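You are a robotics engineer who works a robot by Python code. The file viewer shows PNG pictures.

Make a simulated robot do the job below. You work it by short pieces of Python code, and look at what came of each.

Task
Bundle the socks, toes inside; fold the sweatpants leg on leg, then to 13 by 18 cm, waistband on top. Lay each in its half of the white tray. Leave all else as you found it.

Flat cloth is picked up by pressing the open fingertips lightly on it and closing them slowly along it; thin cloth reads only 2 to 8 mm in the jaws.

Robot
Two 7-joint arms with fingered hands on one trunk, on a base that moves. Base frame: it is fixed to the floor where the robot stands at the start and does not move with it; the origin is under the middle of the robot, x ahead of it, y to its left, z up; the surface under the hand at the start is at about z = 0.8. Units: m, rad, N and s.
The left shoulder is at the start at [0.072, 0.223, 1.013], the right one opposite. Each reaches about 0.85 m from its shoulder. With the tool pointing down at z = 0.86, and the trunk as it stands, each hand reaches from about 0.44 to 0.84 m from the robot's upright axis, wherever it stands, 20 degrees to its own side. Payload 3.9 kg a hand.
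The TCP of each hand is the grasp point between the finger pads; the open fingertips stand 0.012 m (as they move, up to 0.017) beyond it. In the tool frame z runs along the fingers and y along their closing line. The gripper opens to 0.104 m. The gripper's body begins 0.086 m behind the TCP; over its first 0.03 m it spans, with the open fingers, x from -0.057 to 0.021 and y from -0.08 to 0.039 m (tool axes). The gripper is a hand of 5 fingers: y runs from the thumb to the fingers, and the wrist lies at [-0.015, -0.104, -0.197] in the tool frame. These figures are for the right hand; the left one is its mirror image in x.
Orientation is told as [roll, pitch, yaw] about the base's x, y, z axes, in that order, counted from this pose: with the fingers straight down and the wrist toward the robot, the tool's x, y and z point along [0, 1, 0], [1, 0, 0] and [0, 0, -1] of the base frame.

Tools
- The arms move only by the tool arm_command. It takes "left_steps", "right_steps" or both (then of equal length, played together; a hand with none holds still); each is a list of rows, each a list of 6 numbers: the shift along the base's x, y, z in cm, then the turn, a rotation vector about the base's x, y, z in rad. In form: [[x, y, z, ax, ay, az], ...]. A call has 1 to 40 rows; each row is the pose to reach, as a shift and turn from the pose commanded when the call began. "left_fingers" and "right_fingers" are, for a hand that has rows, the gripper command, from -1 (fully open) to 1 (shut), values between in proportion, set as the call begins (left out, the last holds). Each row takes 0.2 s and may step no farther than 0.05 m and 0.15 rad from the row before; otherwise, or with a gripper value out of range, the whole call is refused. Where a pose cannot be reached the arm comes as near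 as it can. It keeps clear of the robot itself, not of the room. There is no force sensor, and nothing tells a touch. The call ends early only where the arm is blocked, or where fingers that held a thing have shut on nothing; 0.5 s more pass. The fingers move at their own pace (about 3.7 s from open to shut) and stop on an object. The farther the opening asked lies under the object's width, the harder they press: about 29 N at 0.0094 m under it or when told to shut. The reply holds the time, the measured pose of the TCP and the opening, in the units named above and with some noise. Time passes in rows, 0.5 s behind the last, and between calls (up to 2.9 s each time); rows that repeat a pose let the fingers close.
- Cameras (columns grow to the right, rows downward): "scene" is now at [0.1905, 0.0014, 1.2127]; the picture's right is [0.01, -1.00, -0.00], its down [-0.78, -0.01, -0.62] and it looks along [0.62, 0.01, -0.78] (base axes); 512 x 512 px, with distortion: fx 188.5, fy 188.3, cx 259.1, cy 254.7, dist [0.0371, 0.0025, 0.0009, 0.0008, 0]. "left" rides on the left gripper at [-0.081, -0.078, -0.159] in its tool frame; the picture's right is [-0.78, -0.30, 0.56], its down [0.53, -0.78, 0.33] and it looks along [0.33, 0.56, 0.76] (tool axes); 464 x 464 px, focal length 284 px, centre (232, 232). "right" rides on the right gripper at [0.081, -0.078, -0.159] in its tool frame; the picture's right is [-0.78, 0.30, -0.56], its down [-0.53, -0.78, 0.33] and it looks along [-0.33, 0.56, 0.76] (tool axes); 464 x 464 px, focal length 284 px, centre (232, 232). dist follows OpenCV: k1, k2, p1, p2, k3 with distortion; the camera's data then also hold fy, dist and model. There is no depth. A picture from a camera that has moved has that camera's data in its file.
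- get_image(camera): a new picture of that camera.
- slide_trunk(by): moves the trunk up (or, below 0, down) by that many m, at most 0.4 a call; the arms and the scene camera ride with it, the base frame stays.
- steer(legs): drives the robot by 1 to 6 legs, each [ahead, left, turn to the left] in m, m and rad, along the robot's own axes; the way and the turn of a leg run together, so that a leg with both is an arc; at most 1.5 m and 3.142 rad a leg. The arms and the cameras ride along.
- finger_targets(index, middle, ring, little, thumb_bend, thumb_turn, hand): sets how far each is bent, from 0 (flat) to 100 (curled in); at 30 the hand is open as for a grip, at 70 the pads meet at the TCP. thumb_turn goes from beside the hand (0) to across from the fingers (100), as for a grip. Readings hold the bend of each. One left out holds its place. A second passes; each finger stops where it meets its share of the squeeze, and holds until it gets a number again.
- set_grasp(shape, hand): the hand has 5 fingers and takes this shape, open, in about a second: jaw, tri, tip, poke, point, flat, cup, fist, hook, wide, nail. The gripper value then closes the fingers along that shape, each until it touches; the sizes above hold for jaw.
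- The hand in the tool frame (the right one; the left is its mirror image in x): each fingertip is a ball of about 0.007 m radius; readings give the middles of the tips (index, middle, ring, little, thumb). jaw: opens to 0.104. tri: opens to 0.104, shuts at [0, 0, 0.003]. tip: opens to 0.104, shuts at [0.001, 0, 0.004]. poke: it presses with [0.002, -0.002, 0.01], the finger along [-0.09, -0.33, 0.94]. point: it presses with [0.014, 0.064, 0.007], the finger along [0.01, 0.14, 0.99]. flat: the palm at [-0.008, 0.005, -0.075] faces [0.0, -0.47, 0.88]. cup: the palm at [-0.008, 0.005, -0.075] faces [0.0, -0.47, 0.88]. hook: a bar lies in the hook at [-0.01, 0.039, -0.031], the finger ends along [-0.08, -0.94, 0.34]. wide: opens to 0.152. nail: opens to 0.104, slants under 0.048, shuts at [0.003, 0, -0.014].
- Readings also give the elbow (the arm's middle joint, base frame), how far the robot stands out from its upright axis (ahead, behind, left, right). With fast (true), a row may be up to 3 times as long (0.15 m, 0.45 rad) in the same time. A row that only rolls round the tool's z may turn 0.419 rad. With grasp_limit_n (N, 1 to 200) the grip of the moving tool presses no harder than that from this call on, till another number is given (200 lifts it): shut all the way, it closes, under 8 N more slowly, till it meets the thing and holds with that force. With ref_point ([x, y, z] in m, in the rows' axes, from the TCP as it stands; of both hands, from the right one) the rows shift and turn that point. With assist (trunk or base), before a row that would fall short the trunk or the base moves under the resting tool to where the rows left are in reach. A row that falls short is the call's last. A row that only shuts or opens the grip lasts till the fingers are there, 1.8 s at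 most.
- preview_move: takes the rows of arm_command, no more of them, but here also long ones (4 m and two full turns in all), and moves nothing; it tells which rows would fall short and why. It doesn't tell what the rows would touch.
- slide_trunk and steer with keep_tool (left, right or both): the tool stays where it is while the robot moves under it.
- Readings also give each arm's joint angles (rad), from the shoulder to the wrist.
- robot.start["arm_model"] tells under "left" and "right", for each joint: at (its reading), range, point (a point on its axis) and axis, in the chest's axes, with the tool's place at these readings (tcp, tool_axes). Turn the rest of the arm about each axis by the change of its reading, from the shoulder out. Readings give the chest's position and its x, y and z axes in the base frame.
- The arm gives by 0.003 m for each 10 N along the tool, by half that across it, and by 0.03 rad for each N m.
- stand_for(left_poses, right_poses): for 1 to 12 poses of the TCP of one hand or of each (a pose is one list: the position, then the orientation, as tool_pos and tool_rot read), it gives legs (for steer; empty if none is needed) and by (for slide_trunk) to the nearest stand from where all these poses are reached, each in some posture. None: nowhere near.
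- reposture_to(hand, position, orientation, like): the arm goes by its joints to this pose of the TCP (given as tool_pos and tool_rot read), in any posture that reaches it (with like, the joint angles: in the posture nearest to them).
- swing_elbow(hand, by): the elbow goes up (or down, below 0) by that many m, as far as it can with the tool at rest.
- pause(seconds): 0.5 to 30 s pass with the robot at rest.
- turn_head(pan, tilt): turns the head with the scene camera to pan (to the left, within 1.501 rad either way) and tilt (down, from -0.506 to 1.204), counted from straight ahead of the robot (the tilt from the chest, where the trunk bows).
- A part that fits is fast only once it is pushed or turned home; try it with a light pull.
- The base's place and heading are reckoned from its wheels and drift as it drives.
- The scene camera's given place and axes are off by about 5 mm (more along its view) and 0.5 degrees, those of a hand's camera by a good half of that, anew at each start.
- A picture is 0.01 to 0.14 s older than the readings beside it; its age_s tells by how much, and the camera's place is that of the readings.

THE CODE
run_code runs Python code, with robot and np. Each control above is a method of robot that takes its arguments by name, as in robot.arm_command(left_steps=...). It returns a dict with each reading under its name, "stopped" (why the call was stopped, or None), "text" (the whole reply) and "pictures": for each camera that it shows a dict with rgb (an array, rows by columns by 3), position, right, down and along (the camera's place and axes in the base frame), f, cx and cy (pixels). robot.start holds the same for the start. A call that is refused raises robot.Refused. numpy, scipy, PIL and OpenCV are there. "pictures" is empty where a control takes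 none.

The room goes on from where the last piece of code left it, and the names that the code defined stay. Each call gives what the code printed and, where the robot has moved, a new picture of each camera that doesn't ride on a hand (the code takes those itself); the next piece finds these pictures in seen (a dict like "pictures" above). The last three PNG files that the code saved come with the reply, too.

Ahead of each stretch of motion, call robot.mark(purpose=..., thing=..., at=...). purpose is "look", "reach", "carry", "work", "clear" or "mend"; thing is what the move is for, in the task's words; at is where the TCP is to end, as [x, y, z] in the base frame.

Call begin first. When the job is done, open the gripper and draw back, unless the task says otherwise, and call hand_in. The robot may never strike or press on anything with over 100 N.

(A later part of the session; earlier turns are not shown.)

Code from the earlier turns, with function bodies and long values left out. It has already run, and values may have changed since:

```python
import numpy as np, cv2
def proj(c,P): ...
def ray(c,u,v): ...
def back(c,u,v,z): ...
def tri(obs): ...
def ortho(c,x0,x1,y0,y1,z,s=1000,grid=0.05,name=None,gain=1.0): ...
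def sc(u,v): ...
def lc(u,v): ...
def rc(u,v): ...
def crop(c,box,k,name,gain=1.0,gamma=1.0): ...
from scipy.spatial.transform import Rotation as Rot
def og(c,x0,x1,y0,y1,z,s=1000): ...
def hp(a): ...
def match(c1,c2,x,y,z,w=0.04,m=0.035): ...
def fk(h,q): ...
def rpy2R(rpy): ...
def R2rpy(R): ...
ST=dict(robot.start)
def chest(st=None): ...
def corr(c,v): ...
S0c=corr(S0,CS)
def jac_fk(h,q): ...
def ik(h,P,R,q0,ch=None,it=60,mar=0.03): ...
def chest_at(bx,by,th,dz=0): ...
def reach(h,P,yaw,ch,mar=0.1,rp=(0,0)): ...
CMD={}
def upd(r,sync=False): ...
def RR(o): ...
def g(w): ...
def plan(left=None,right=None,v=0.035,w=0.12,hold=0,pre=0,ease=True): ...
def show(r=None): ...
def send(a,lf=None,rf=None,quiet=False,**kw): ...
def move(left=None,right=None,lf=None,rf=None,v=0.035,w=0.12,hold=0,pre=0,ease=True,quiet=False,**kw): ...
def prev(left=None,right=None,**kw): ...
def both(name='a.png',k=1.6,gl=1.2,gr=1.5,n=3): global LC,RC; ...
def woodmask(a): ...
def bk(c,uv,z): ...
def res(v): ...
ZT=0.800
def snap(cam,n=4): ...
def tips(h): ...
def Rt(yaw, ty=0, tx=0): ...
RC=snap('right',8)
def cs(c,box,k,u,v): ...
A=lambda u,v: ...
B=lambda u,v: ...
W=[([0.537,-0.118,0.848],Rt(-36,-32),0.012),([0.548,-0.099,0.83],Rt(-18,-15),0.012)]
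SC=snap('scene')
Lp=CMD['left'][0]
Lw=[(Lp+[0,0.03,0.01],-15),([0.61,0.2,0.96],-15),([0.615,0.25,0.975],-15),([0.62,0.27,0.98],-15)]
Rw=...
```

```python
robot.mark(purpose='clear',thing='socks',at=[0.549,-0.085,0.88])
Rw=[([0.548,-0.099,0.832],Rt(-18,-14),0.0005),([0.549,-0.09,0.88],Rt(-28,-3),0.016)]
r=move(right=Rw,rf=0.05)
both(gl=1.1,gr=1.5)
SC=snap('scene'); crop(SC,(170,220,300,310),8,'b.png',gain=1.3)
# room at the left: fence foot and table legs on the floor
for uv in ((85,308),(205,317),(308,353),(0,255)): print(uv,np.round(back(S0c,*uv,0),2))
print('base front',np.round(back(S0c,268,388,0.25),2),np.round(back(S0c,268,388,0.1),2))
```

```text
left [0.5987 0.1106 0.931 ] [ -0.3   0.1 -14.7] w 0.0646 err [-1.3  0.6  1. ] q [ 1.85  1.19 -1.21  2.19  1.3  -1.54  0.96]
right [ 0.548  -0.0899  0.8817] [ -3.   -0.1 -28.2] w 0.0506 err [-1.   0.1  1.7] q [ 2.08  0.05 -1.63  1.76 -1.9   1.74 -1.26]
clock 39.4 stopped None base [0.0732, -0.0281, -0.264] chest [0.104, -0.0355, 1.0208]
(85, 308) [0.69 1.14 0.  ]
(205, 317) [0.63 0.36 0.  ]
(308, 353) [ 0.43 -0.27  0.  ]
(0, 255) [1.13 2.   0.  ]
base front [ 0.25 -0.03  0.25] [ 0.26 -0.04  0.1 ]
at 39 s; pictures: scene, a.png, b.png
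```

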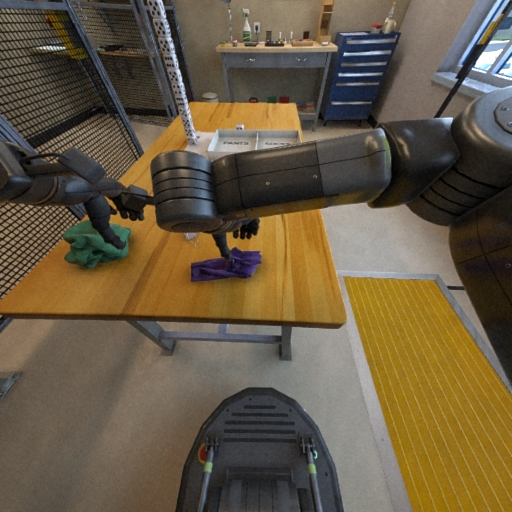

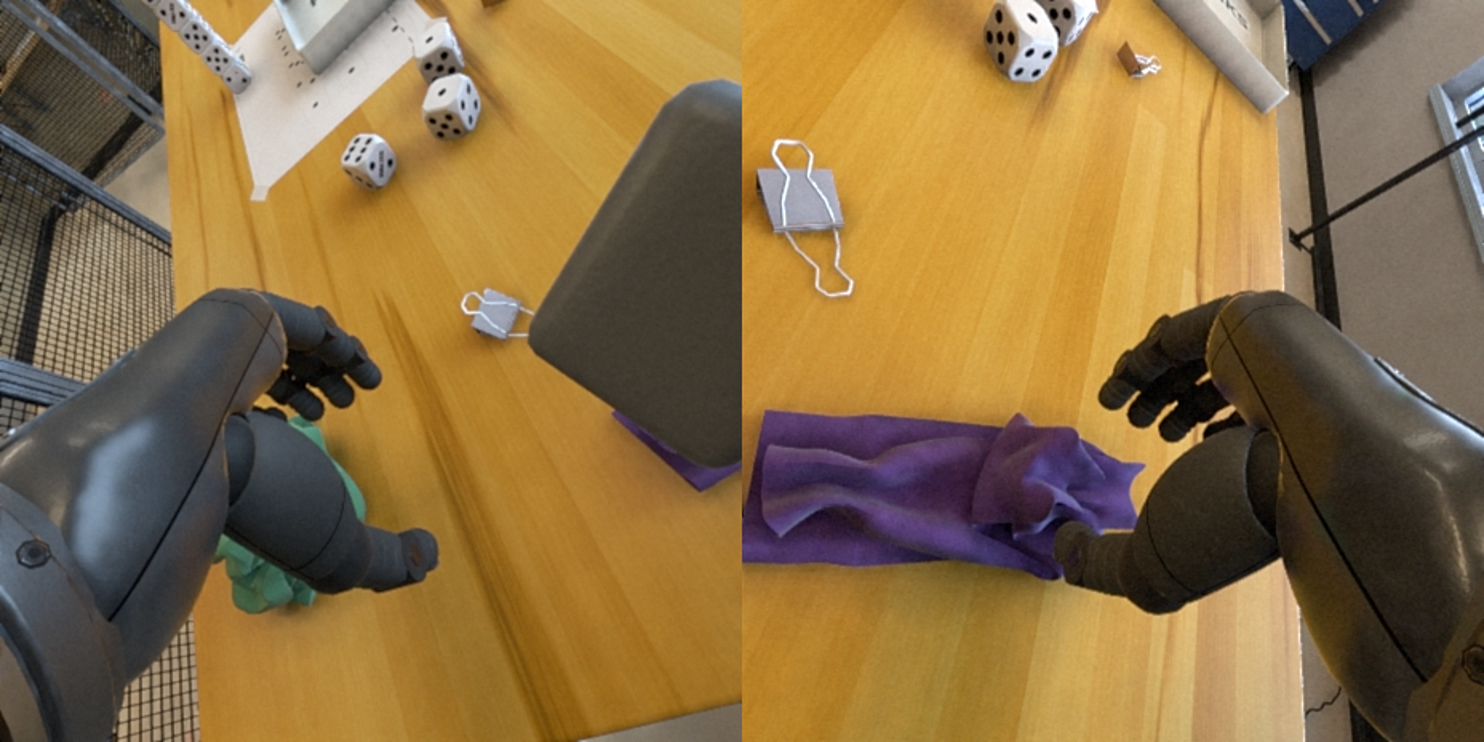

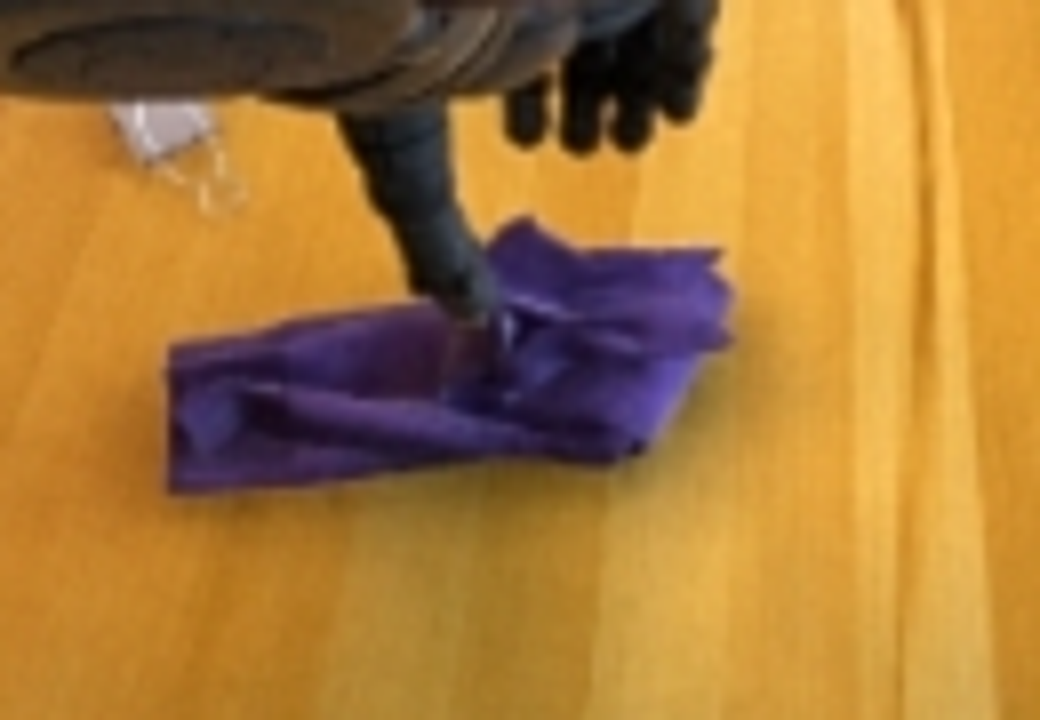

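```python
SC=snap('scene',8); RC=snap('right',8)
A=lambda u,v: cs(SC,(220,235),14,u,v); B=lambda u,v: cs(RC,(110,220),6,u,v)
crop(SC,(220,235,290,295),14,'a.png',gain=1.5,gamma=0.8)
crop(RC,(110,220,280,380),6,'b.png',gain=1.7,gamma=0.75)
ortho(SC,0.46,0.64,-0.22,0.06,ZT+0.01,s=3500,name='c.png',gain=1.4,grid=0.02)
Lw=[([0.57,0.0,0.93],Rt(-50,0,10)),([0.545,-0.12,0.89],Rt(-105,0,35)),([0.54,-0.135,0.83],Rt(-108,0,35)),([0.545,-0.10,0.87],Rt(-100,0,-5)),([0.545,-0.05,0.84],Rt(-92,0,-40))]
Rw=[([0.53,-0.2,0.93],-20),([0.5,-0.34,0.96],-15),([0.5,-0.36,0.96],-15),([0.5,-0.36,0.96],-15),([0.5,-0.36,0.96],-15)]
prev(Lw,Rw,v=0.045,w=0.14)
```

```text
33 rows: every row is in reach
left fingertips at the last pose, as now bent (base frame): [[0.536, -0.083, 0.864], [0.553, -0.083, 0.864], [0.57, -0.082, 0.868], [0.585, -0.074, 0.875], [0.545, -0.019, 0.812]]
right fingertips at the last pose, as now bent (base frame): [[0.531, -0.362, 0.957], [0.528, -0.379, 0.957], [0.523, -0.394, 0.961], [0.52, -0.41, 0.974], [0.467, -0.351, 0.958]]
at 39 s; pictures: scene, a.png, b.png, c.png
```

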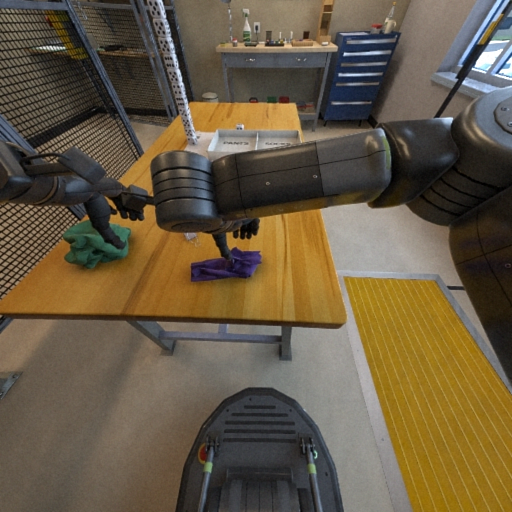

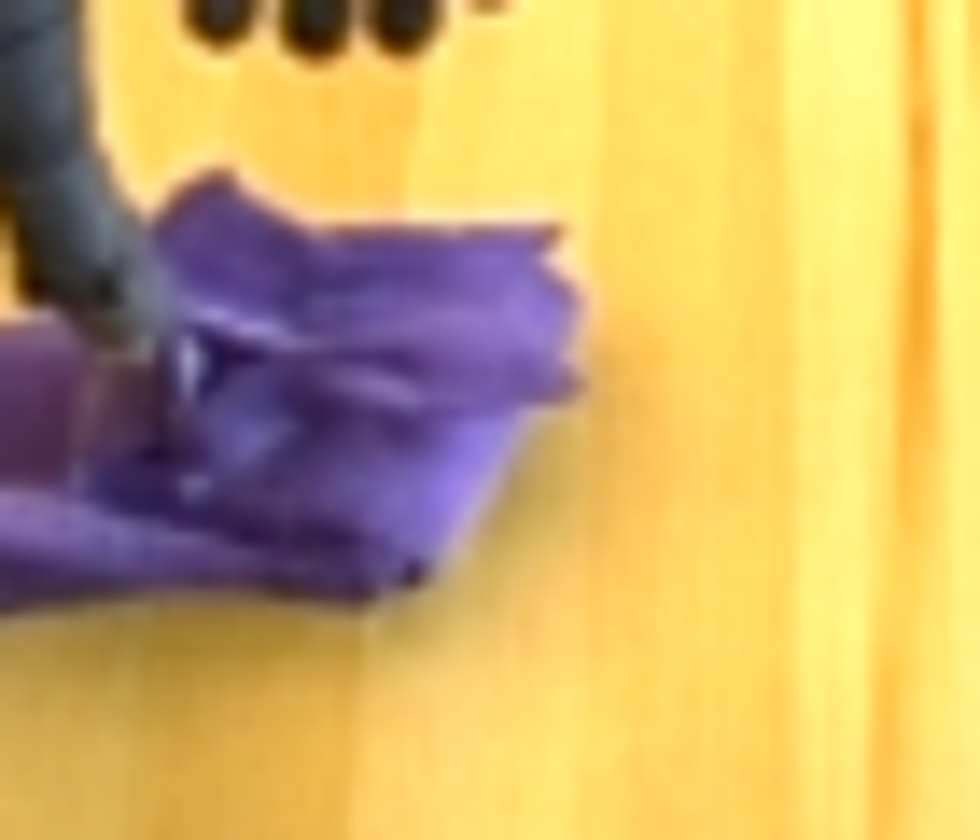

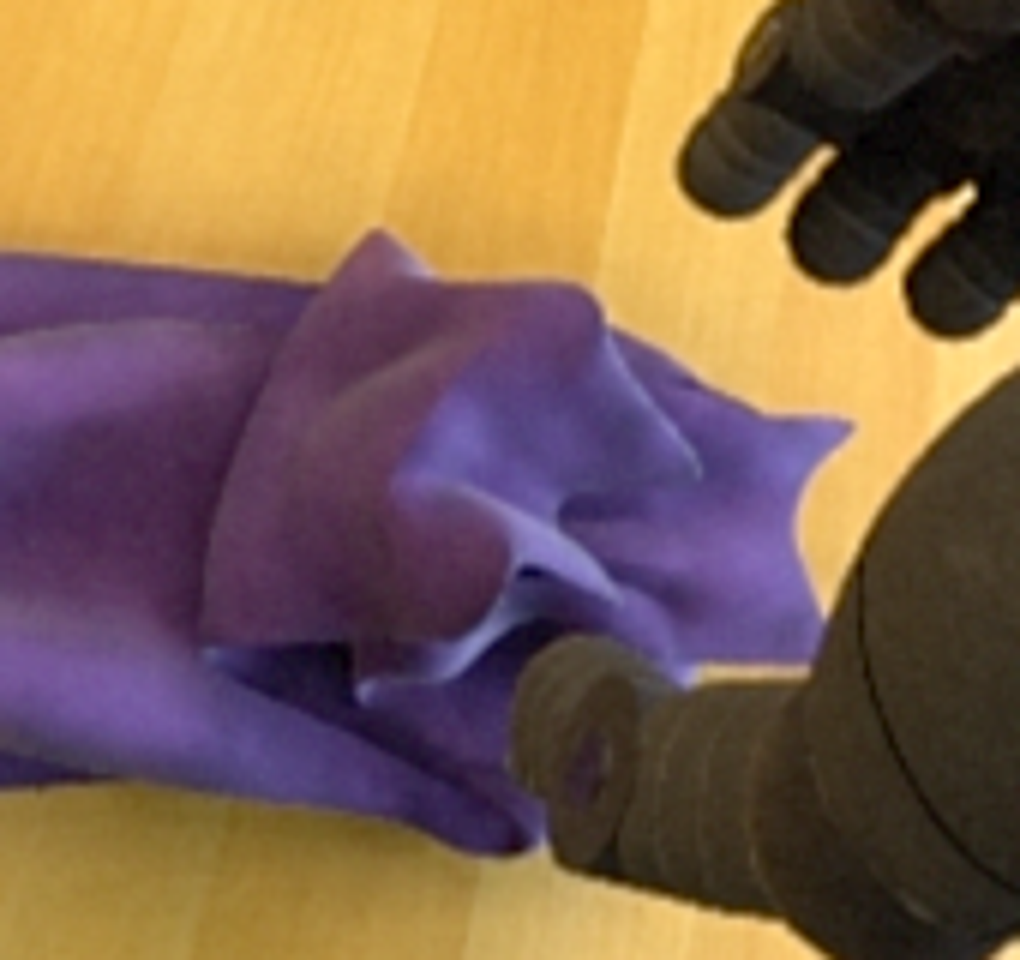

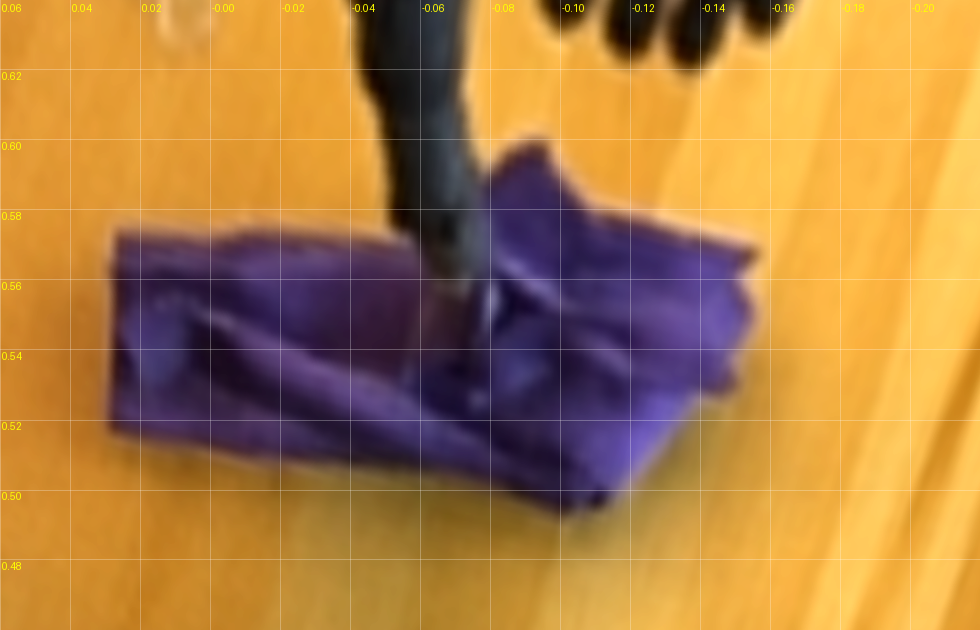

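```python
print('tip far',tri([A(563,228),B(853,425)]))
print('tip near',tri([A(583,388),B(835,665)]))
print('fold near',tri([A(400,590),B(520,850)]))
print('front near',tri([A(75,495),B(203,645)]))
print('peak',tri([A(185,365),B(520,545)]))
print('peak2',tri([A(225,172),B(590,290)]))
print('front far',np.round(back(RC,*B(378,230)[1:],0.817),3))
```

```text
tip far (array([ 0.5507137 , -0.15233271,  0.8318267 ]), [array([ 0.1, -0.2]), array([-0.5,  0.5])])
tip near (array([ 0.51642901, -0.14694612,  0.82838025]), [array([ 0. , -0.1]), array([-0.2,  0.2])])
fold near (array([ 0.49701881, -0.10744027,  0.80474125]), [array([-0.3,  0.4]), array([ 1.2, -1. ])])
front near (array([ 0.52655866, -0.05645682,  0.81429875]), [array([ 0.2, -0.2]), array([-1.1,  0.7])])
peak (array([ 0.53222611, -0.08228382,  0.84263972]), [array([ 1.1, -1.6]), array([-5.1,  4.2])])
peak2 (array([ 0.56505925, -0.09380552,  0.84944301]), [array([ 0.2, -0.5]), array([-1.4,  1.2])])
front far [ 0.581 -0.081  0.817]
at 39 s; pictures: none, as the robot has not moved
```

```python
for y0 in (50,60,70,80):
    Rw=[([0.535,-0.11,0.885],Rt(y0-25,0,-15)),([0.535,-0.118,0.845],Rt(y0,0,-22)),([0.50,-0.15,0.875],Rt(45,0,-10)),([0.455,-0.177,0.84],Rt(33,0,0)),([0.475,-0.165,0.852],Rt(33,0,25)),([0.505,-0.146,0.835],Rt(33,0,48))]
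    print(y0); prev(right=Rw,v=0.045,w=0.14)
```

```text
50
26 rows: every row is in reach
right fingertips at the last pose, as now bent (base frame): [[0.516, -0.13, 0.81], [0.526, -0.144, 0.809], [0.537, -0.156, 0.812], [0.554, -0.164, 0.82], [0.483, -0.159, 0.859]]
60
29 rows: every row is in reach
right fingertips at the last pose, as now bent (base frame): [[0.516, -0.13, 0.81], [0.526, -0.144, 0.809], [0.537, -0.156, 0.812], [0.554, -0.164, 0.82], [0.483, -0.159, 0.859]]
70
32 rows: every row is in reach
right fingertips at the last pose, as now bent (base frame): [[0.516, -0.13, 0.81], [0.526, -0.144, 0.809], [0.537, -0.156, 0.812], [0.554, -0.164, 0.82], [0.483, -0.159, 0.859]]
80
35 rows: every row is in reach
right fingertips at the last pose, as now bent (base frame): [[0.516, -0.13, 0.81], [0.526, -0.144, 0.809], [0.537, -0.156, 0.812], [0.554, -0.164, 0.82], [0.483, -0.159, 0.859]]
at 39 s; pictures: scene
```

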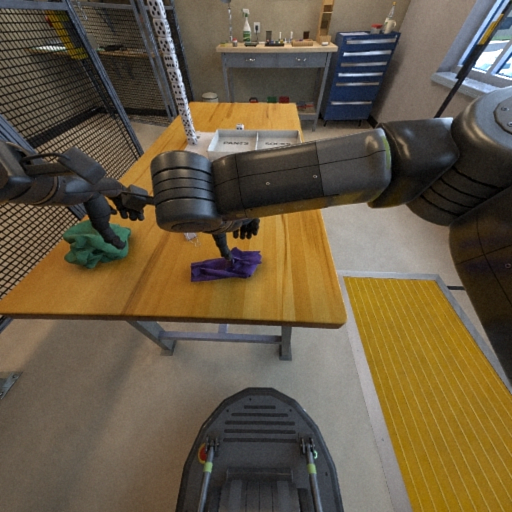

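```python
robot.mark(purpose='mend',thing='toes of the socks',at=[0.541,-0.1156,0.834])
Rw=[([0.542,-0.112,0.885],Rt(45,0,-8)),([0.541,-0.117,0.868],Rt(75,0,-12)),([0.542,-0.1165,0.8335],Rt(75,0,-12),0.014)]
r=move(right=Rw,rf=0.08,w=0.14)
print(np.round(tips('right'),3))
both(gl=1.1,gr=1.5)
SC=snap('scene'); crop(SC,(170,220,300,310),8,'b.png',gain=1.3)
```

```text
left [0.5987 0.1106 0.9311] [ -0.3   0.1 -14.7] w 0.0646 err [-1.3  0.6  1.1] q [ 1.85  1.2  -1.21  2.19  1.29 -1.53  0.96]
right [ 0.5403 -0.1136  0.8842] [-0.2 -9.6 56.2] w 0.078 err [-1.7  2.9 50.7] q [ 1.86  0.57 -1.49  1.91 -1.58  0.85 -3.01]
clock 42.7 stopped None base [0.0732, -0.0281, -0.264] chest [0.1032, -0.0362, 1.0219]
[[ 0.562 -0.071  0.889]
 [ 0.575 -0.081  0.888]
 [ 0.589 -0.09   0.892]
 [ 0.6   -0.1    0.907]
 [ 0.514 -0.153  0.873]]
at 43 s; pictures: scene, a.png, b.png
```

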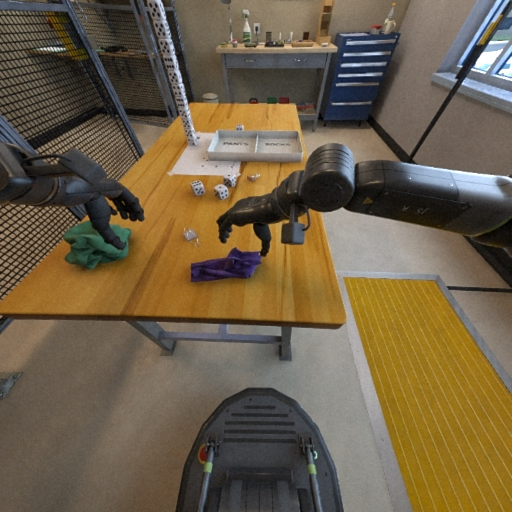

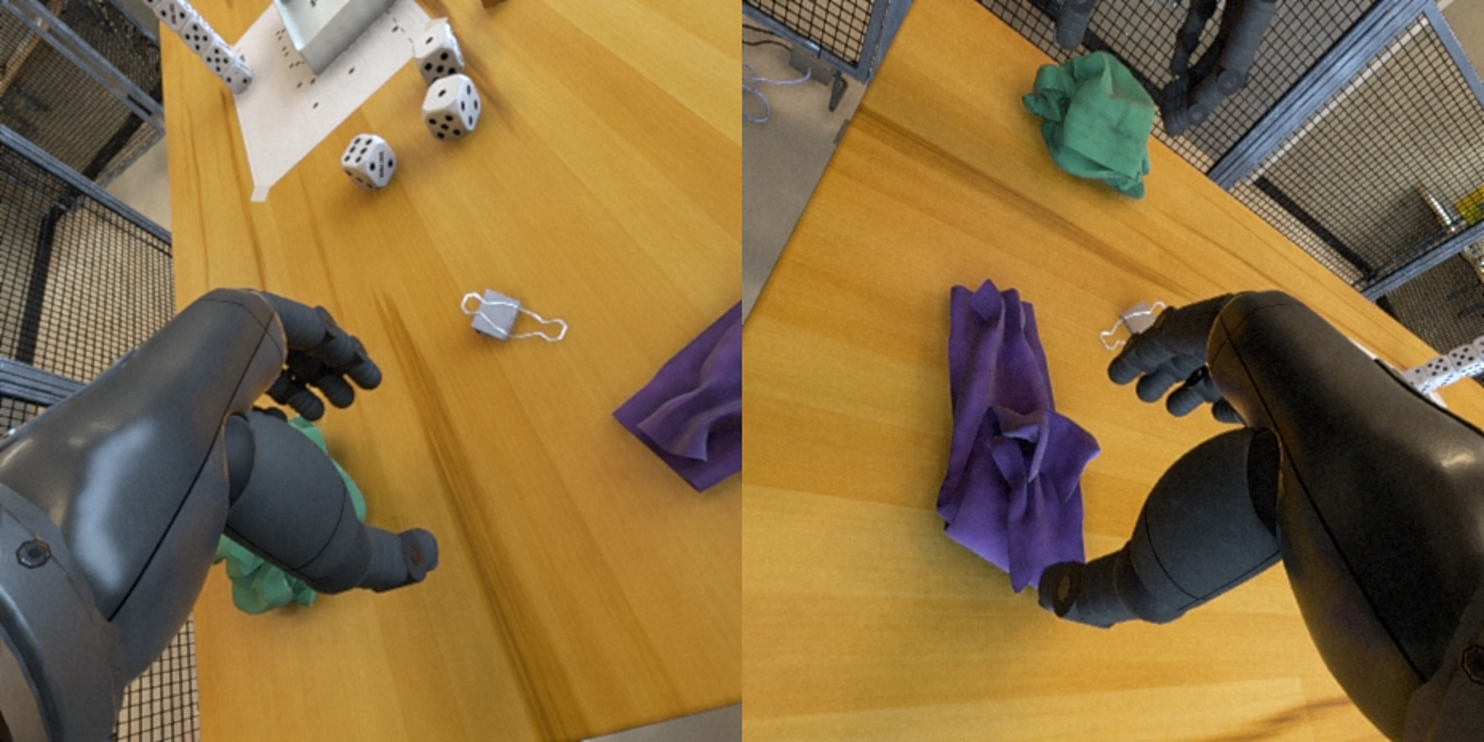

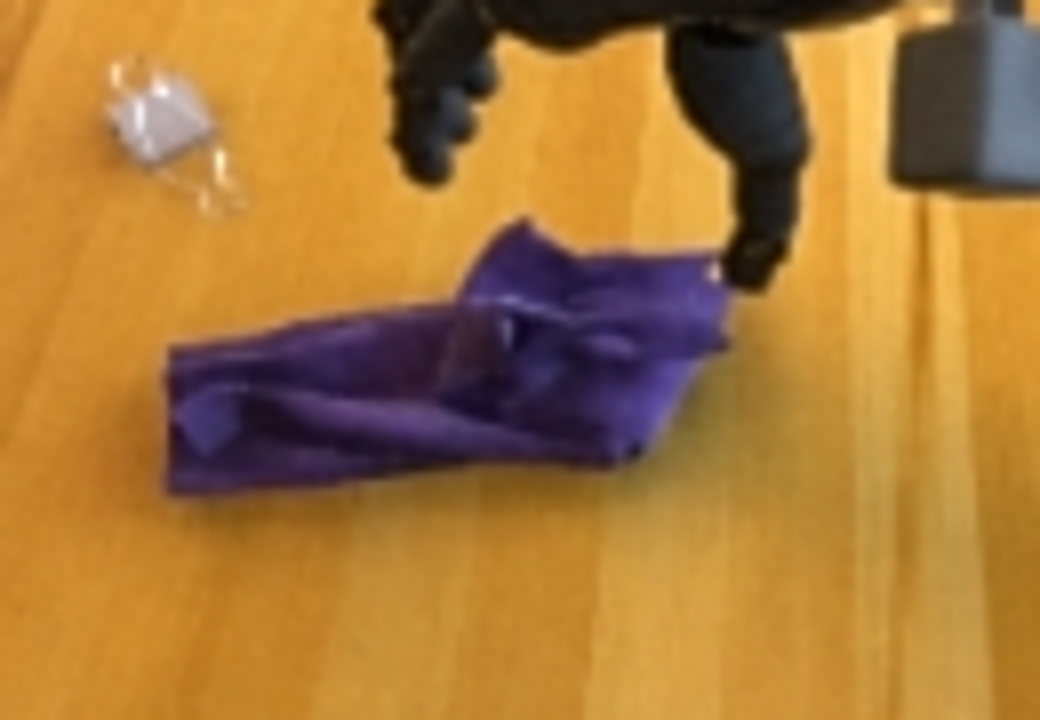

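```python
print(r['text'][:600])
print(robot.preview_move(right_steps=[[0]*6])['text'])
print(np.round(tips('right'),4))
```

```text
clock: 42.7
left_tool_pos: [0.5987, 0.1106, 0.9311]
left_tool_rot: [-0.005, 0.002, -0.257]
left_width: 0.0646
left_shape: jaw
left_bend: [45.0, 45.0, 44.0, 46.0, 46.0, 99.0]
left_fingertips: [[-0.0064, 0.04, 0.0034], [0.0121, 0.0403, 0.0044], [0.0282, 0.0413, -0.0003], [0.042, 0.0389, -0.0109], [-0.0007, -0.0421, 0.0032]]
left_joint angles: [1.848, 1.196, -1.208, 2.189, 1.293, -1.534, 0.963]
left_elbow: [0.405, 0.422, 1.029]
right_tool_pos: [0.5403, -0.1136, 0.8842]
right_tool_rot: [-0.003, -0.168, 0.981]
right_width: 0.078
right_shape: jaw
right_bend: [40.0, 39.0, 39.0, 40.0, 40.0, 99.0]
righ
every row is in reach
right fingertips at the last pose, as now bent (base frame): [[0.561, -0.071, 0.888], [0.575, -0.081, 0.888], [0.588, -0.09, 0.892], [0.601, -0.1, 0.907], [0.514, -0.152, 0.873]]
[[ 0.5621 -0.0708  0.8886]
 [ 0.5753 -0.0808  0.8878]
 [ 0.589  -0.0902  0.8916]
 [ 0.6004 -0.1003  0.907 ]
 [ 0.5143 -0.1528  0.8733]]
at 43 s; pictures: scene
```

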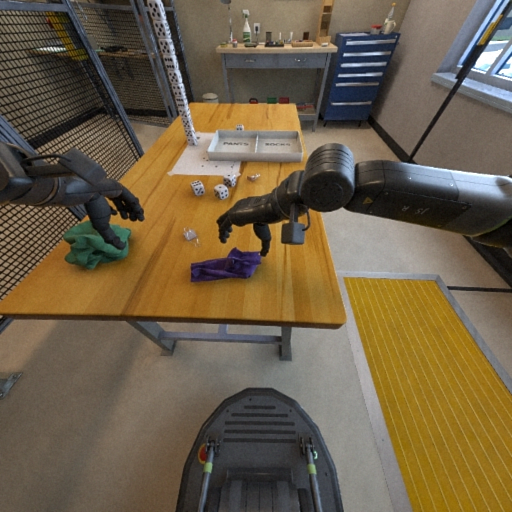

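```python
print(r['text'][600:])
def sync(h): CMD[h]=(np.array(ST[h+'_tool_pos']),rpy2R(ST[h+'_tool_rot']))
sync('right')
_send=send
def send(a,lf=None,rf=None,quiet=False,force=False,**kw):
    if not force:
        t=robot.preview_move(**a)['text']
        if not t.startswith('every row'): raise RuntimeError(t)
    r=_send(a,lf,rf,quiet,**kw)
    for h in('left','right'):
        if np.linalg.norm(np.array(ST[h+'_tool_pos'])-CMD[h][0])>0.012 or Rot.from_matrix(rpy2R(ST[h+'_tool_rot'])@CMD[h][1].T).magnitude()>0.06:
            print('OFF',h,r['text'][-400:]); sync(h); raise RuntimeError('fell short')
    return r
def pv(left=None,right=None,**kw):
    a=plan(left,right,**kw); t=robot.preview_move(**a)['text']; print(len(next(iter(a.values()))),'rows:',t.split('\n')[0][:420]); return t.startswith('every')
for y in (56,62,68,75):
    pv(right=[([0.541,-0.117,0.862],Rt((y+56)/2,0,-11),0.014),([0.541,-0.1165,0.835],Rt(y,0,-12),0.014)])
```

```text
t_fingertips: [[0.0057, 0.0478, 0.0036], [-0.0108, 0.0467, 0.0043], [-0.0275, 0.0471, 0.0006], [-0.0426, 0.0477, -0.0149], [-0.0002, -0.0482, 0.0029]]
right_joint angles: [1.855, 0.574, -1.492, 1.911, -1.585, 0.852, -3.007]
right_elbow: [0.315, -0.491, 1.034]
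right hand out of reach, approached as far as the arm can: row 15 (row 15: joint 7 at its end (1 is at the shoulder); short by 0.004 m and 0.157 rad)
right joints allow a turn about the tool's z of: [6.283, 0.0]
trunk travel left (down, up): [-0.142, 0.249]
robot x, y, heading: [0.0732, -0.0281, -0.264]
stands out: [0.55, 0.43, 0.59, 0.45]
chest position: [0.1032, -0.0362, 1.0219]
chest axes: [[0.9428, -0.2511, -0.2194], [0.2571, 0.9664, -0.001], [0.2122, -0.0555, 0.9756]]
head pan, tilt: [0.014, 0.674]
5 rows: every row is in reach
5 rows: right hand would fall short: row 2, 3, 4, 5 (row 2: joint 7 at its end (1 is at the shoulder); short by 0.013 m and 0.052 rad; another posture of the arm reaches the last pose; with assist the robot looks for a place from which the rows are in reach)
5 rows: right hand would fall short: row 1, 2, 3, 4, 5 (row 1: joint 7 at its end (1 is at the shoulder); short by 0.005 m and 0.035 rad; another posture of the arm reaches the last pose; with assist the robot looks for a place from which the rows are in reach)
5 rows: right hand would fall short: row 1, 2, 3, 4, 5 (row 1: joint 7 at its end (1 is at the shoulder); short by 0.006 m and 0.052 rad; another posture of the arm reaches the last pose; with assist the robot looks for a place from which the rows are in reach)
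at 43 s; pictures: scene
```

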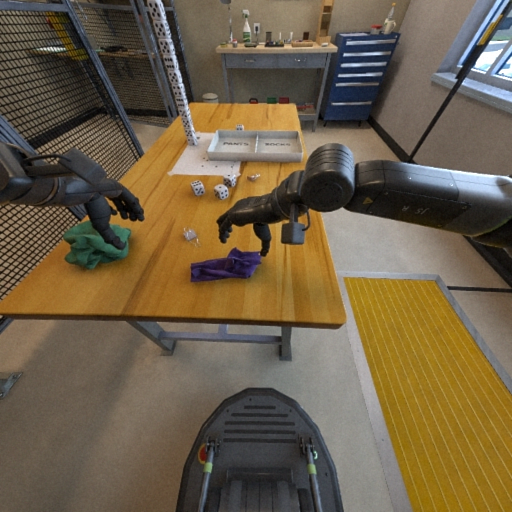

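```python
robot.mark(purpose='mend',thing='toes of the socks',at=[0.547,-0.117,0.835])
r=move(right=[([0.546,-0.12,0.862],Rt(56,0,-10),0.014),([0.546,-0.12,0.8345],Rt(56,0,-11),0.014)])
print(np.round(tips('right'),3))
both(gl=1.1,gr=1.5)
SC=snap('scene'); crop(SC,(170,220,300,310),8,'b.png',gain=1.3)
```

```text
Traceback (most recent call last):
  File "code31", line 3, in <module>
    r=move(right=[([0.546,-0.12,0.862],Rt(56,0,-10),0.014),([0.546,-0.12,0.8345],Rt(56,0,-11),0.014)])
  File "code7", line 64, in move
    return send(plan(left,right,v,w,hold,pre,ease),lf,rf,quiet,**kw)
  File "code30", line 9, in send
    if not t.startswith('every row'): raise RuntimeError(t)
                                      ^^^^^^^^^^^^^^^^^^^^^
RuntimeError: right hand would fall short: row 2, 3, 4, 5 (row 2: joint 7 at its end (1 is at the shoulder); short by 0.01 m and 0.0 rad; another posture of the arm reaches the last pose; with assist the robot looks for a place from which the rows are in reach)
right fingertips at the last pose, as now bent (base frame): [[0.567, -0.078, 0.84], [0.581, -0.087, 0.84], [0.594, -0.097, 0.844], [0.606, -0.108, 0.858], [0.52, -0.159, 0.822]]
at 43 s; pictures: scene
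```

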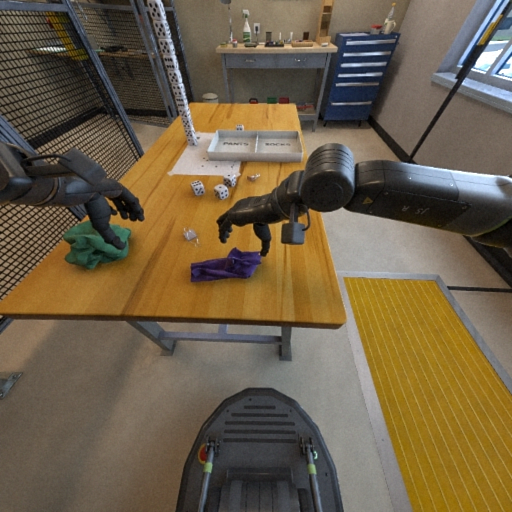

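```python
q0=np.array(ST['right_joint angles'])
for y in (50,54,58,70):
  for tx in (0,-11,-22):
    q,e_=ik('right',[0.546,-0.12,0.8345],Rt(y,0,tx),q0,mar=0.0); print(y,tx,np.round(q,2),round(e_,4),end=' ')
    pv(right=[([0.546,-0.12,0.865],Rt((y+56)/2,0,(tx-10)/2),0.014),([0.546,-0.12,0.8345],Rt(y,0,tx),0.014)])
```

```text
50 0 [ 1.86  0.49 -1.6   1.85 -1.68  0.93 -2.86] 0.0001 5 rows: every row is in reach
50 -11 [ 1.78  0.6  -1.58  1.95 -1.82  0.75 -2.82] 0.0001 5 rows: every row is in reach
50 -22 [ 1.66  0.69 -1.54  2.03 -2.    0.57 -2.77] 0.0 5 rows: every row is in reach
54 0 [ 1.84  0.49 -1.58  1.82 -1.62  0.93 -2.98] 0.0 5 rows: every row is in reach
54 -11 [ 1.76  0.6  -1.55  1.92 -1.72  0.75 -2.97] 0.0 5 rows: every row is in reach
54 -22 [ 1.66  0.69 -1.53  1.99 -1.83  0.55 -2.97] 0.0 5 rows: every row is in reach
58 0 [ 2.05  0.49 -1.83  1.83 -1.49  0.74 -3.  ] 0.0264 5 rows: right hand would fall short: row 1, 2, 3, 4, 5 (row 1: joint 7 at its end (1 is at the shoulder); short by 0.005 m and 0.017 rad; another posture of the arm reaches the last pose; with assist the robot looks for a place from which the rows are in reach)
58 -11 [ 2.12  0.56 -1.99  1.91 -1.51  0.42 -3.  ] 0.0211 5 rows: right hand would fall short: row 1, 2, 3, 4, 5 (row 1: joint 7 at its end (1 is at the shoulder); short by 0.005 m and 0.0 rad; another posture of the arm reaches the last pose; with assist the robot looks for a place from which the rows are in reach)
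58 -22 [ 2.13  0.59 -2.11  1.97 -1.57  0.12 -3.  ] 0.0065 5 rows: right hand would fall short: row 1, 2, 3, 4, 5 (row 1: joint 7 at its end (1 is at the shoulder); short by 0.005 m and 0.035 rad; another posture of the arm reaches the last pose; with assist the robot looks for a place from which the rows are in reach)
70 0 [ 2.08  0.51 -1.86  1.9  -1.56  0.69 -3.  ] 0.0694 5 rows: right hand would fall short: row 1, 2, 3, 4, 5 (row 1: joint 7 at its end (1 is at the shoulder); short by 0.007 m and 0.052 rad; another posture of the arm reaches the last pose; with assist the robot looks for a place from which the rows are in reach)
70 -11 [ 2.26  0.53 -2.17  1.96 -1.55  0.26 -3.  ] 0.0705 5 rows: right hand would fall short: row 1, 2, 3, 4, 5 (row 1: joint 7 at its end (1 is at the shoulder); short by 0.007 m and 0.035 rad; another posture of the arm reaches the last pose; with assist the robot looks for a place from which the rows are in reach)
70 -22 [ 2.41  0.3  -2.57  1.8  -2.21 -0.49 -2.24] 0.0003 5 rows: right hand would fall short: row 1, 2, 3, 4, 5 (row 1: joint 7 at its end (1 is at the shoulder); short by 0.007 m and 0.052 rad; another posture of the arm reaches the last pose; with assist the robot looks for a place from which the rows are in reach)
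at 43 s; pictures: scene
```

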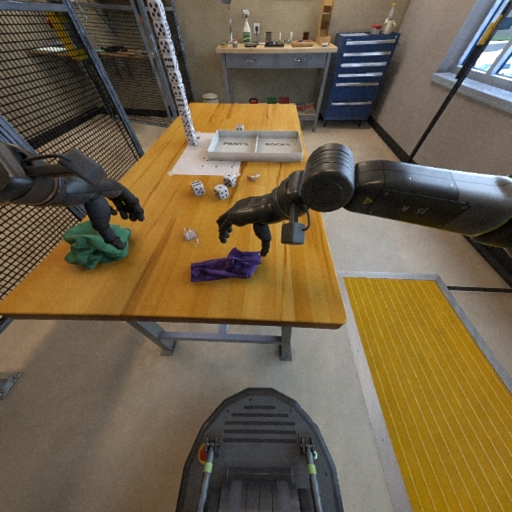

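```python
r=move(right=[([0.545,-0.12,0.862],Rt(54,0,-10),0.014),([0.545,-0.12,0.8345],Rt(53,0,-11),0.014)])
print(np.round(tips('right'),3))
both(gl=1.1,gr=1.5)
SC=snap('scene'); crop(SC,(170,220,300,310),8,'b.png',gain=1.3)
```

```text
left [0.5987 0.1105 0.9311] [ -0.3   0.1 -14.7] w 0.0646 err [-1.3  0.5  1.1] q [ 1.85  1.2  -1.21  2.19  1.29 -1.54  0.96]
right [ 0.5452 -0.1207  0.8348] [  0.  -10.9  52.9] w 0.078 err [ 0.2 -0.7  0.3] q [ 1.76  0.6  -1.54  1.94 -1.76  0.76 -2.92]
clock 44.0 stopped None base [0.0732, -0.0281, -0.264] chest [0.1033, -0.0362, 1.0219]
[[ 0.569 -0.079  0.84 ]
 [ 0.582 -0.09   0.839]
 [ 0.595 -0.1    0.843]
 [ 0.606 -0.111  0.858]
 [ 0.517 -0.158  0.823]]
at 44 s; pictures: scene, a.png, b.png
```

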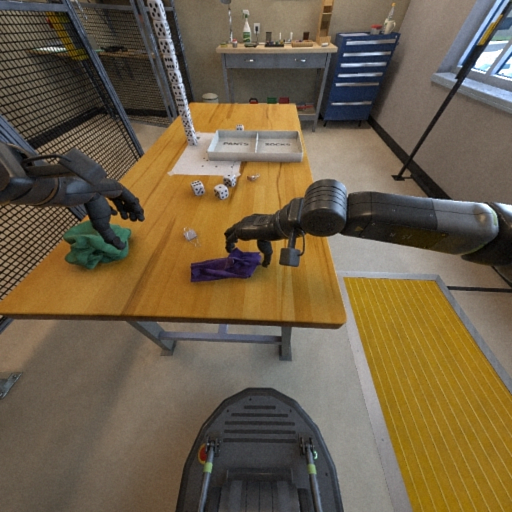

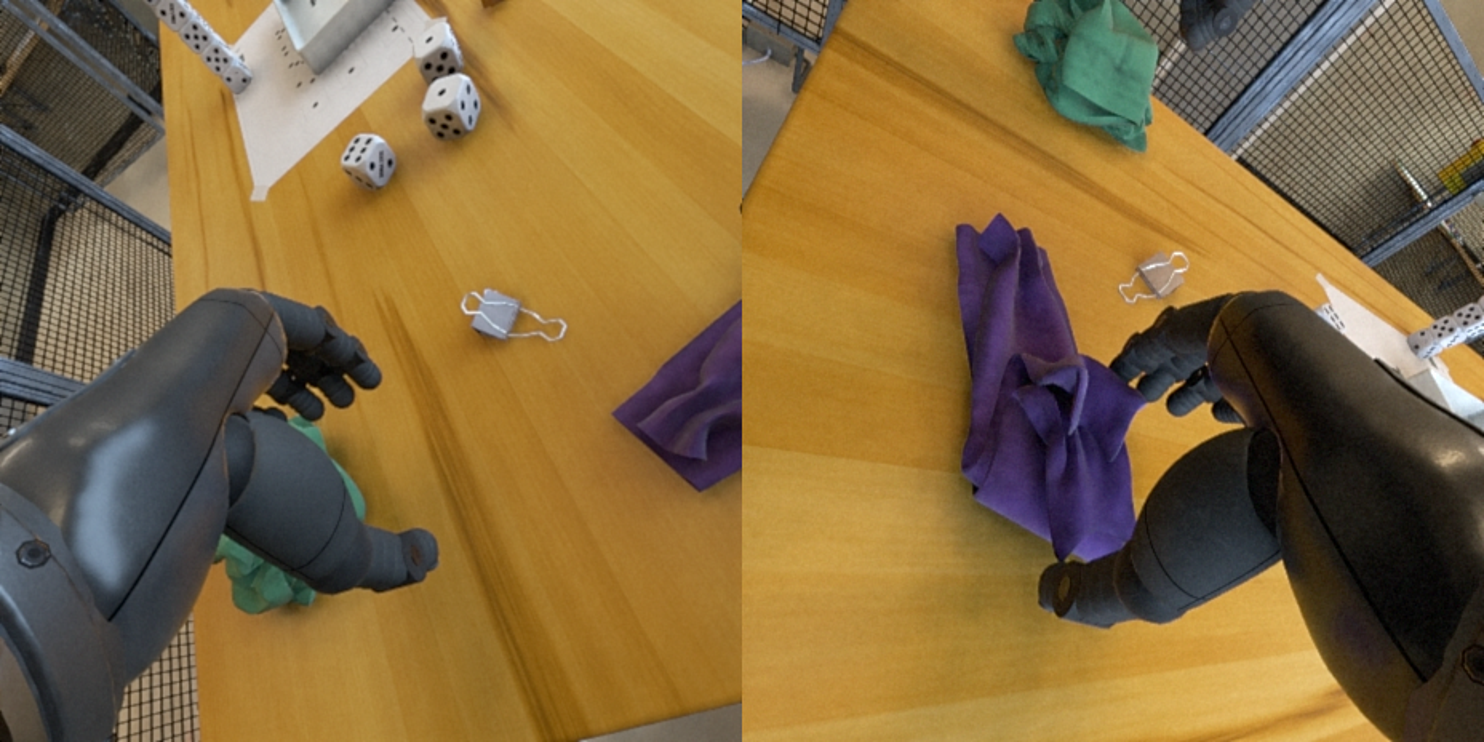

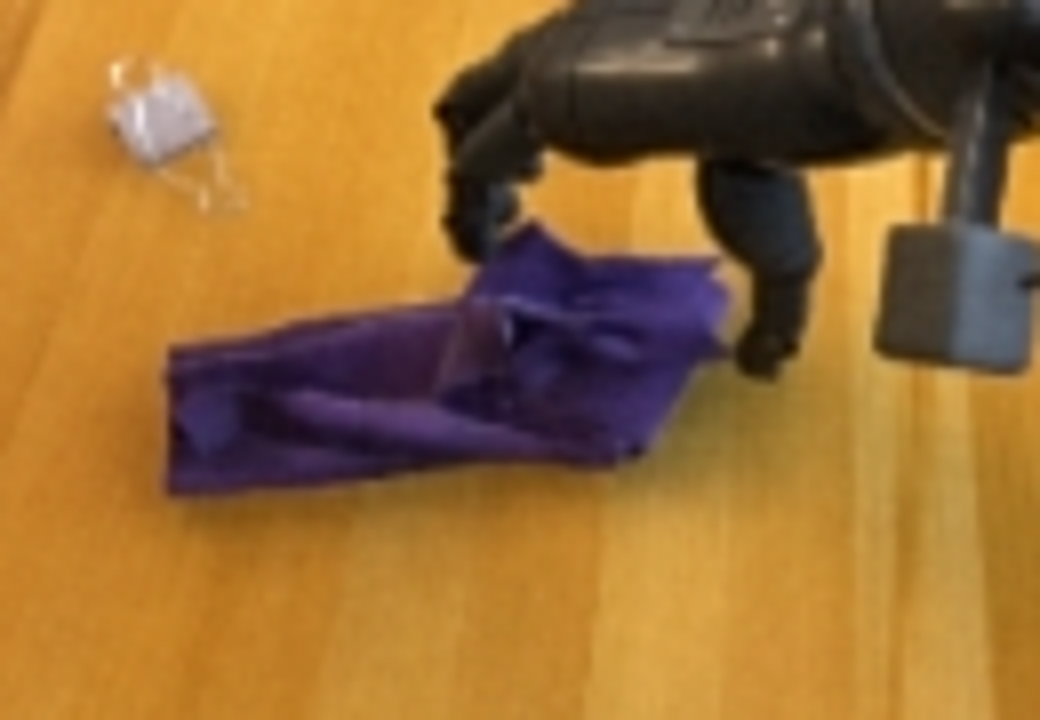

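```python
r=move(right=[([0.546,-0.114,0.834],Rt(52,0,-11),0.00048),([0.535,-0.128,0.868],Rt(48,0,-8),0.012)],rf=0,ease=False)
print(np.round(tips('right'),3))
both(gl=1.1,gr=1.5)
SC=snap('scene'); crop(SC,(170,220,300,310),8,'b.png',gain=1.3)
```

```text
left [0.5988 0.1107 0.931 ] [ -0.3   0.1 -14.7] w 0.0646 err [-1.2  0.7  1. ] q [ 1.85  1.2  -1.21  2.19  1.29 -1.54  0.96]
right [ 0.5349 -0.1281  0.8681] [ 0.2 -7.9 47.8] w 0.0 err [-0.1 -0.1  0.1] q [ 1.84  0.61 -1.51  1.99 -1.76  0.88 -2.77]
clock 47.7 stopped None base [0.0732, -0.0281, -0.264] chest [0.1033, -0.0361, 1.0219]
[[ 0.533 -0.121  0.864]
 [ 0.546 -0.136  0.864]
 [ 0.554 -0.147  0.868]
 [ 0.567 -0.156  0.881]
 [ 0.527 -0.137  0.864]]
at 53 s; pictures: scene, a.png, b.png
```

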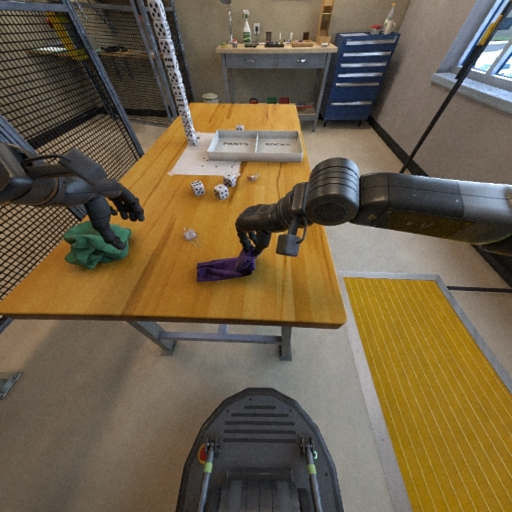

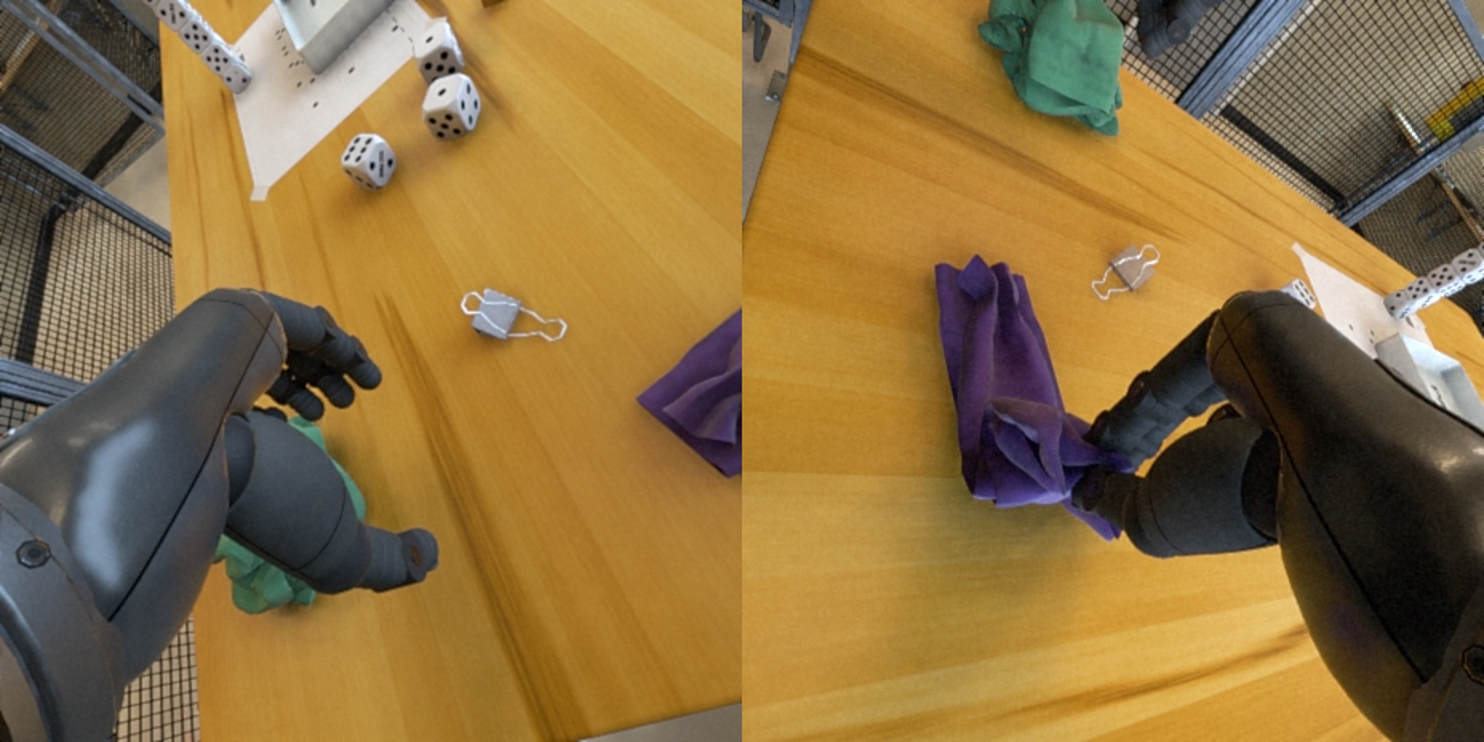

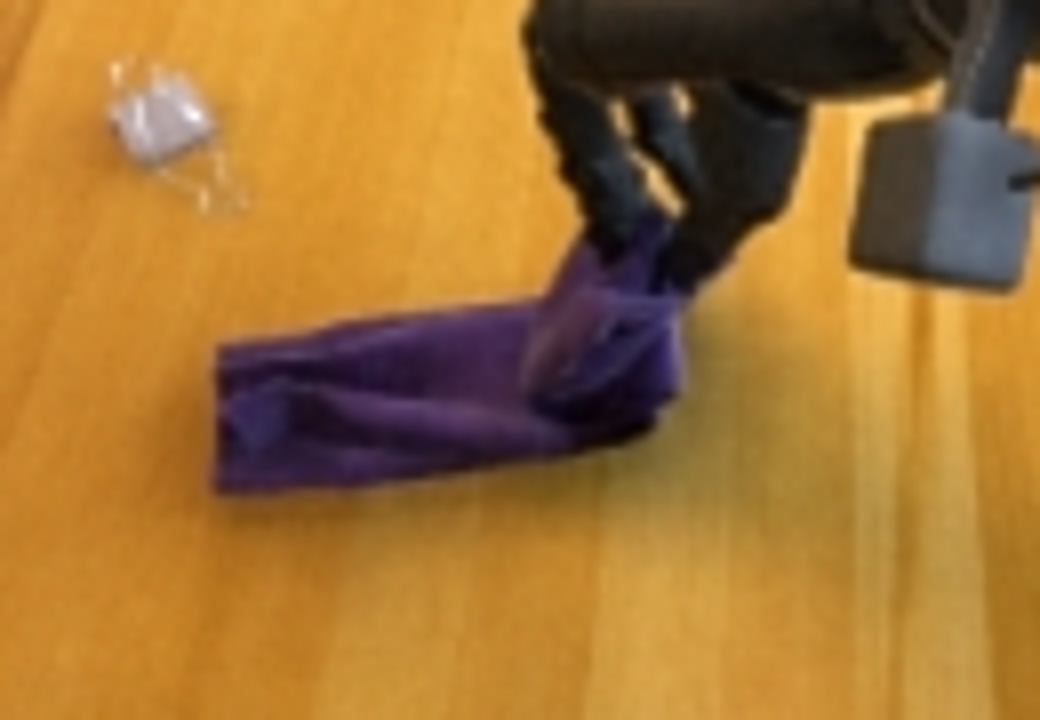

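```python
SC=snap('scene',8); RC=snap('right',8)
crop(SC,(215,230,285,290),14,'a.png',gain=1.6,gamma=0.75)
crop(RC,(110,220,280,380),6,'b.png',gain=1.8,gamma=0.7)
```

```text
at 64 s; pictures: a.png, b.png
```

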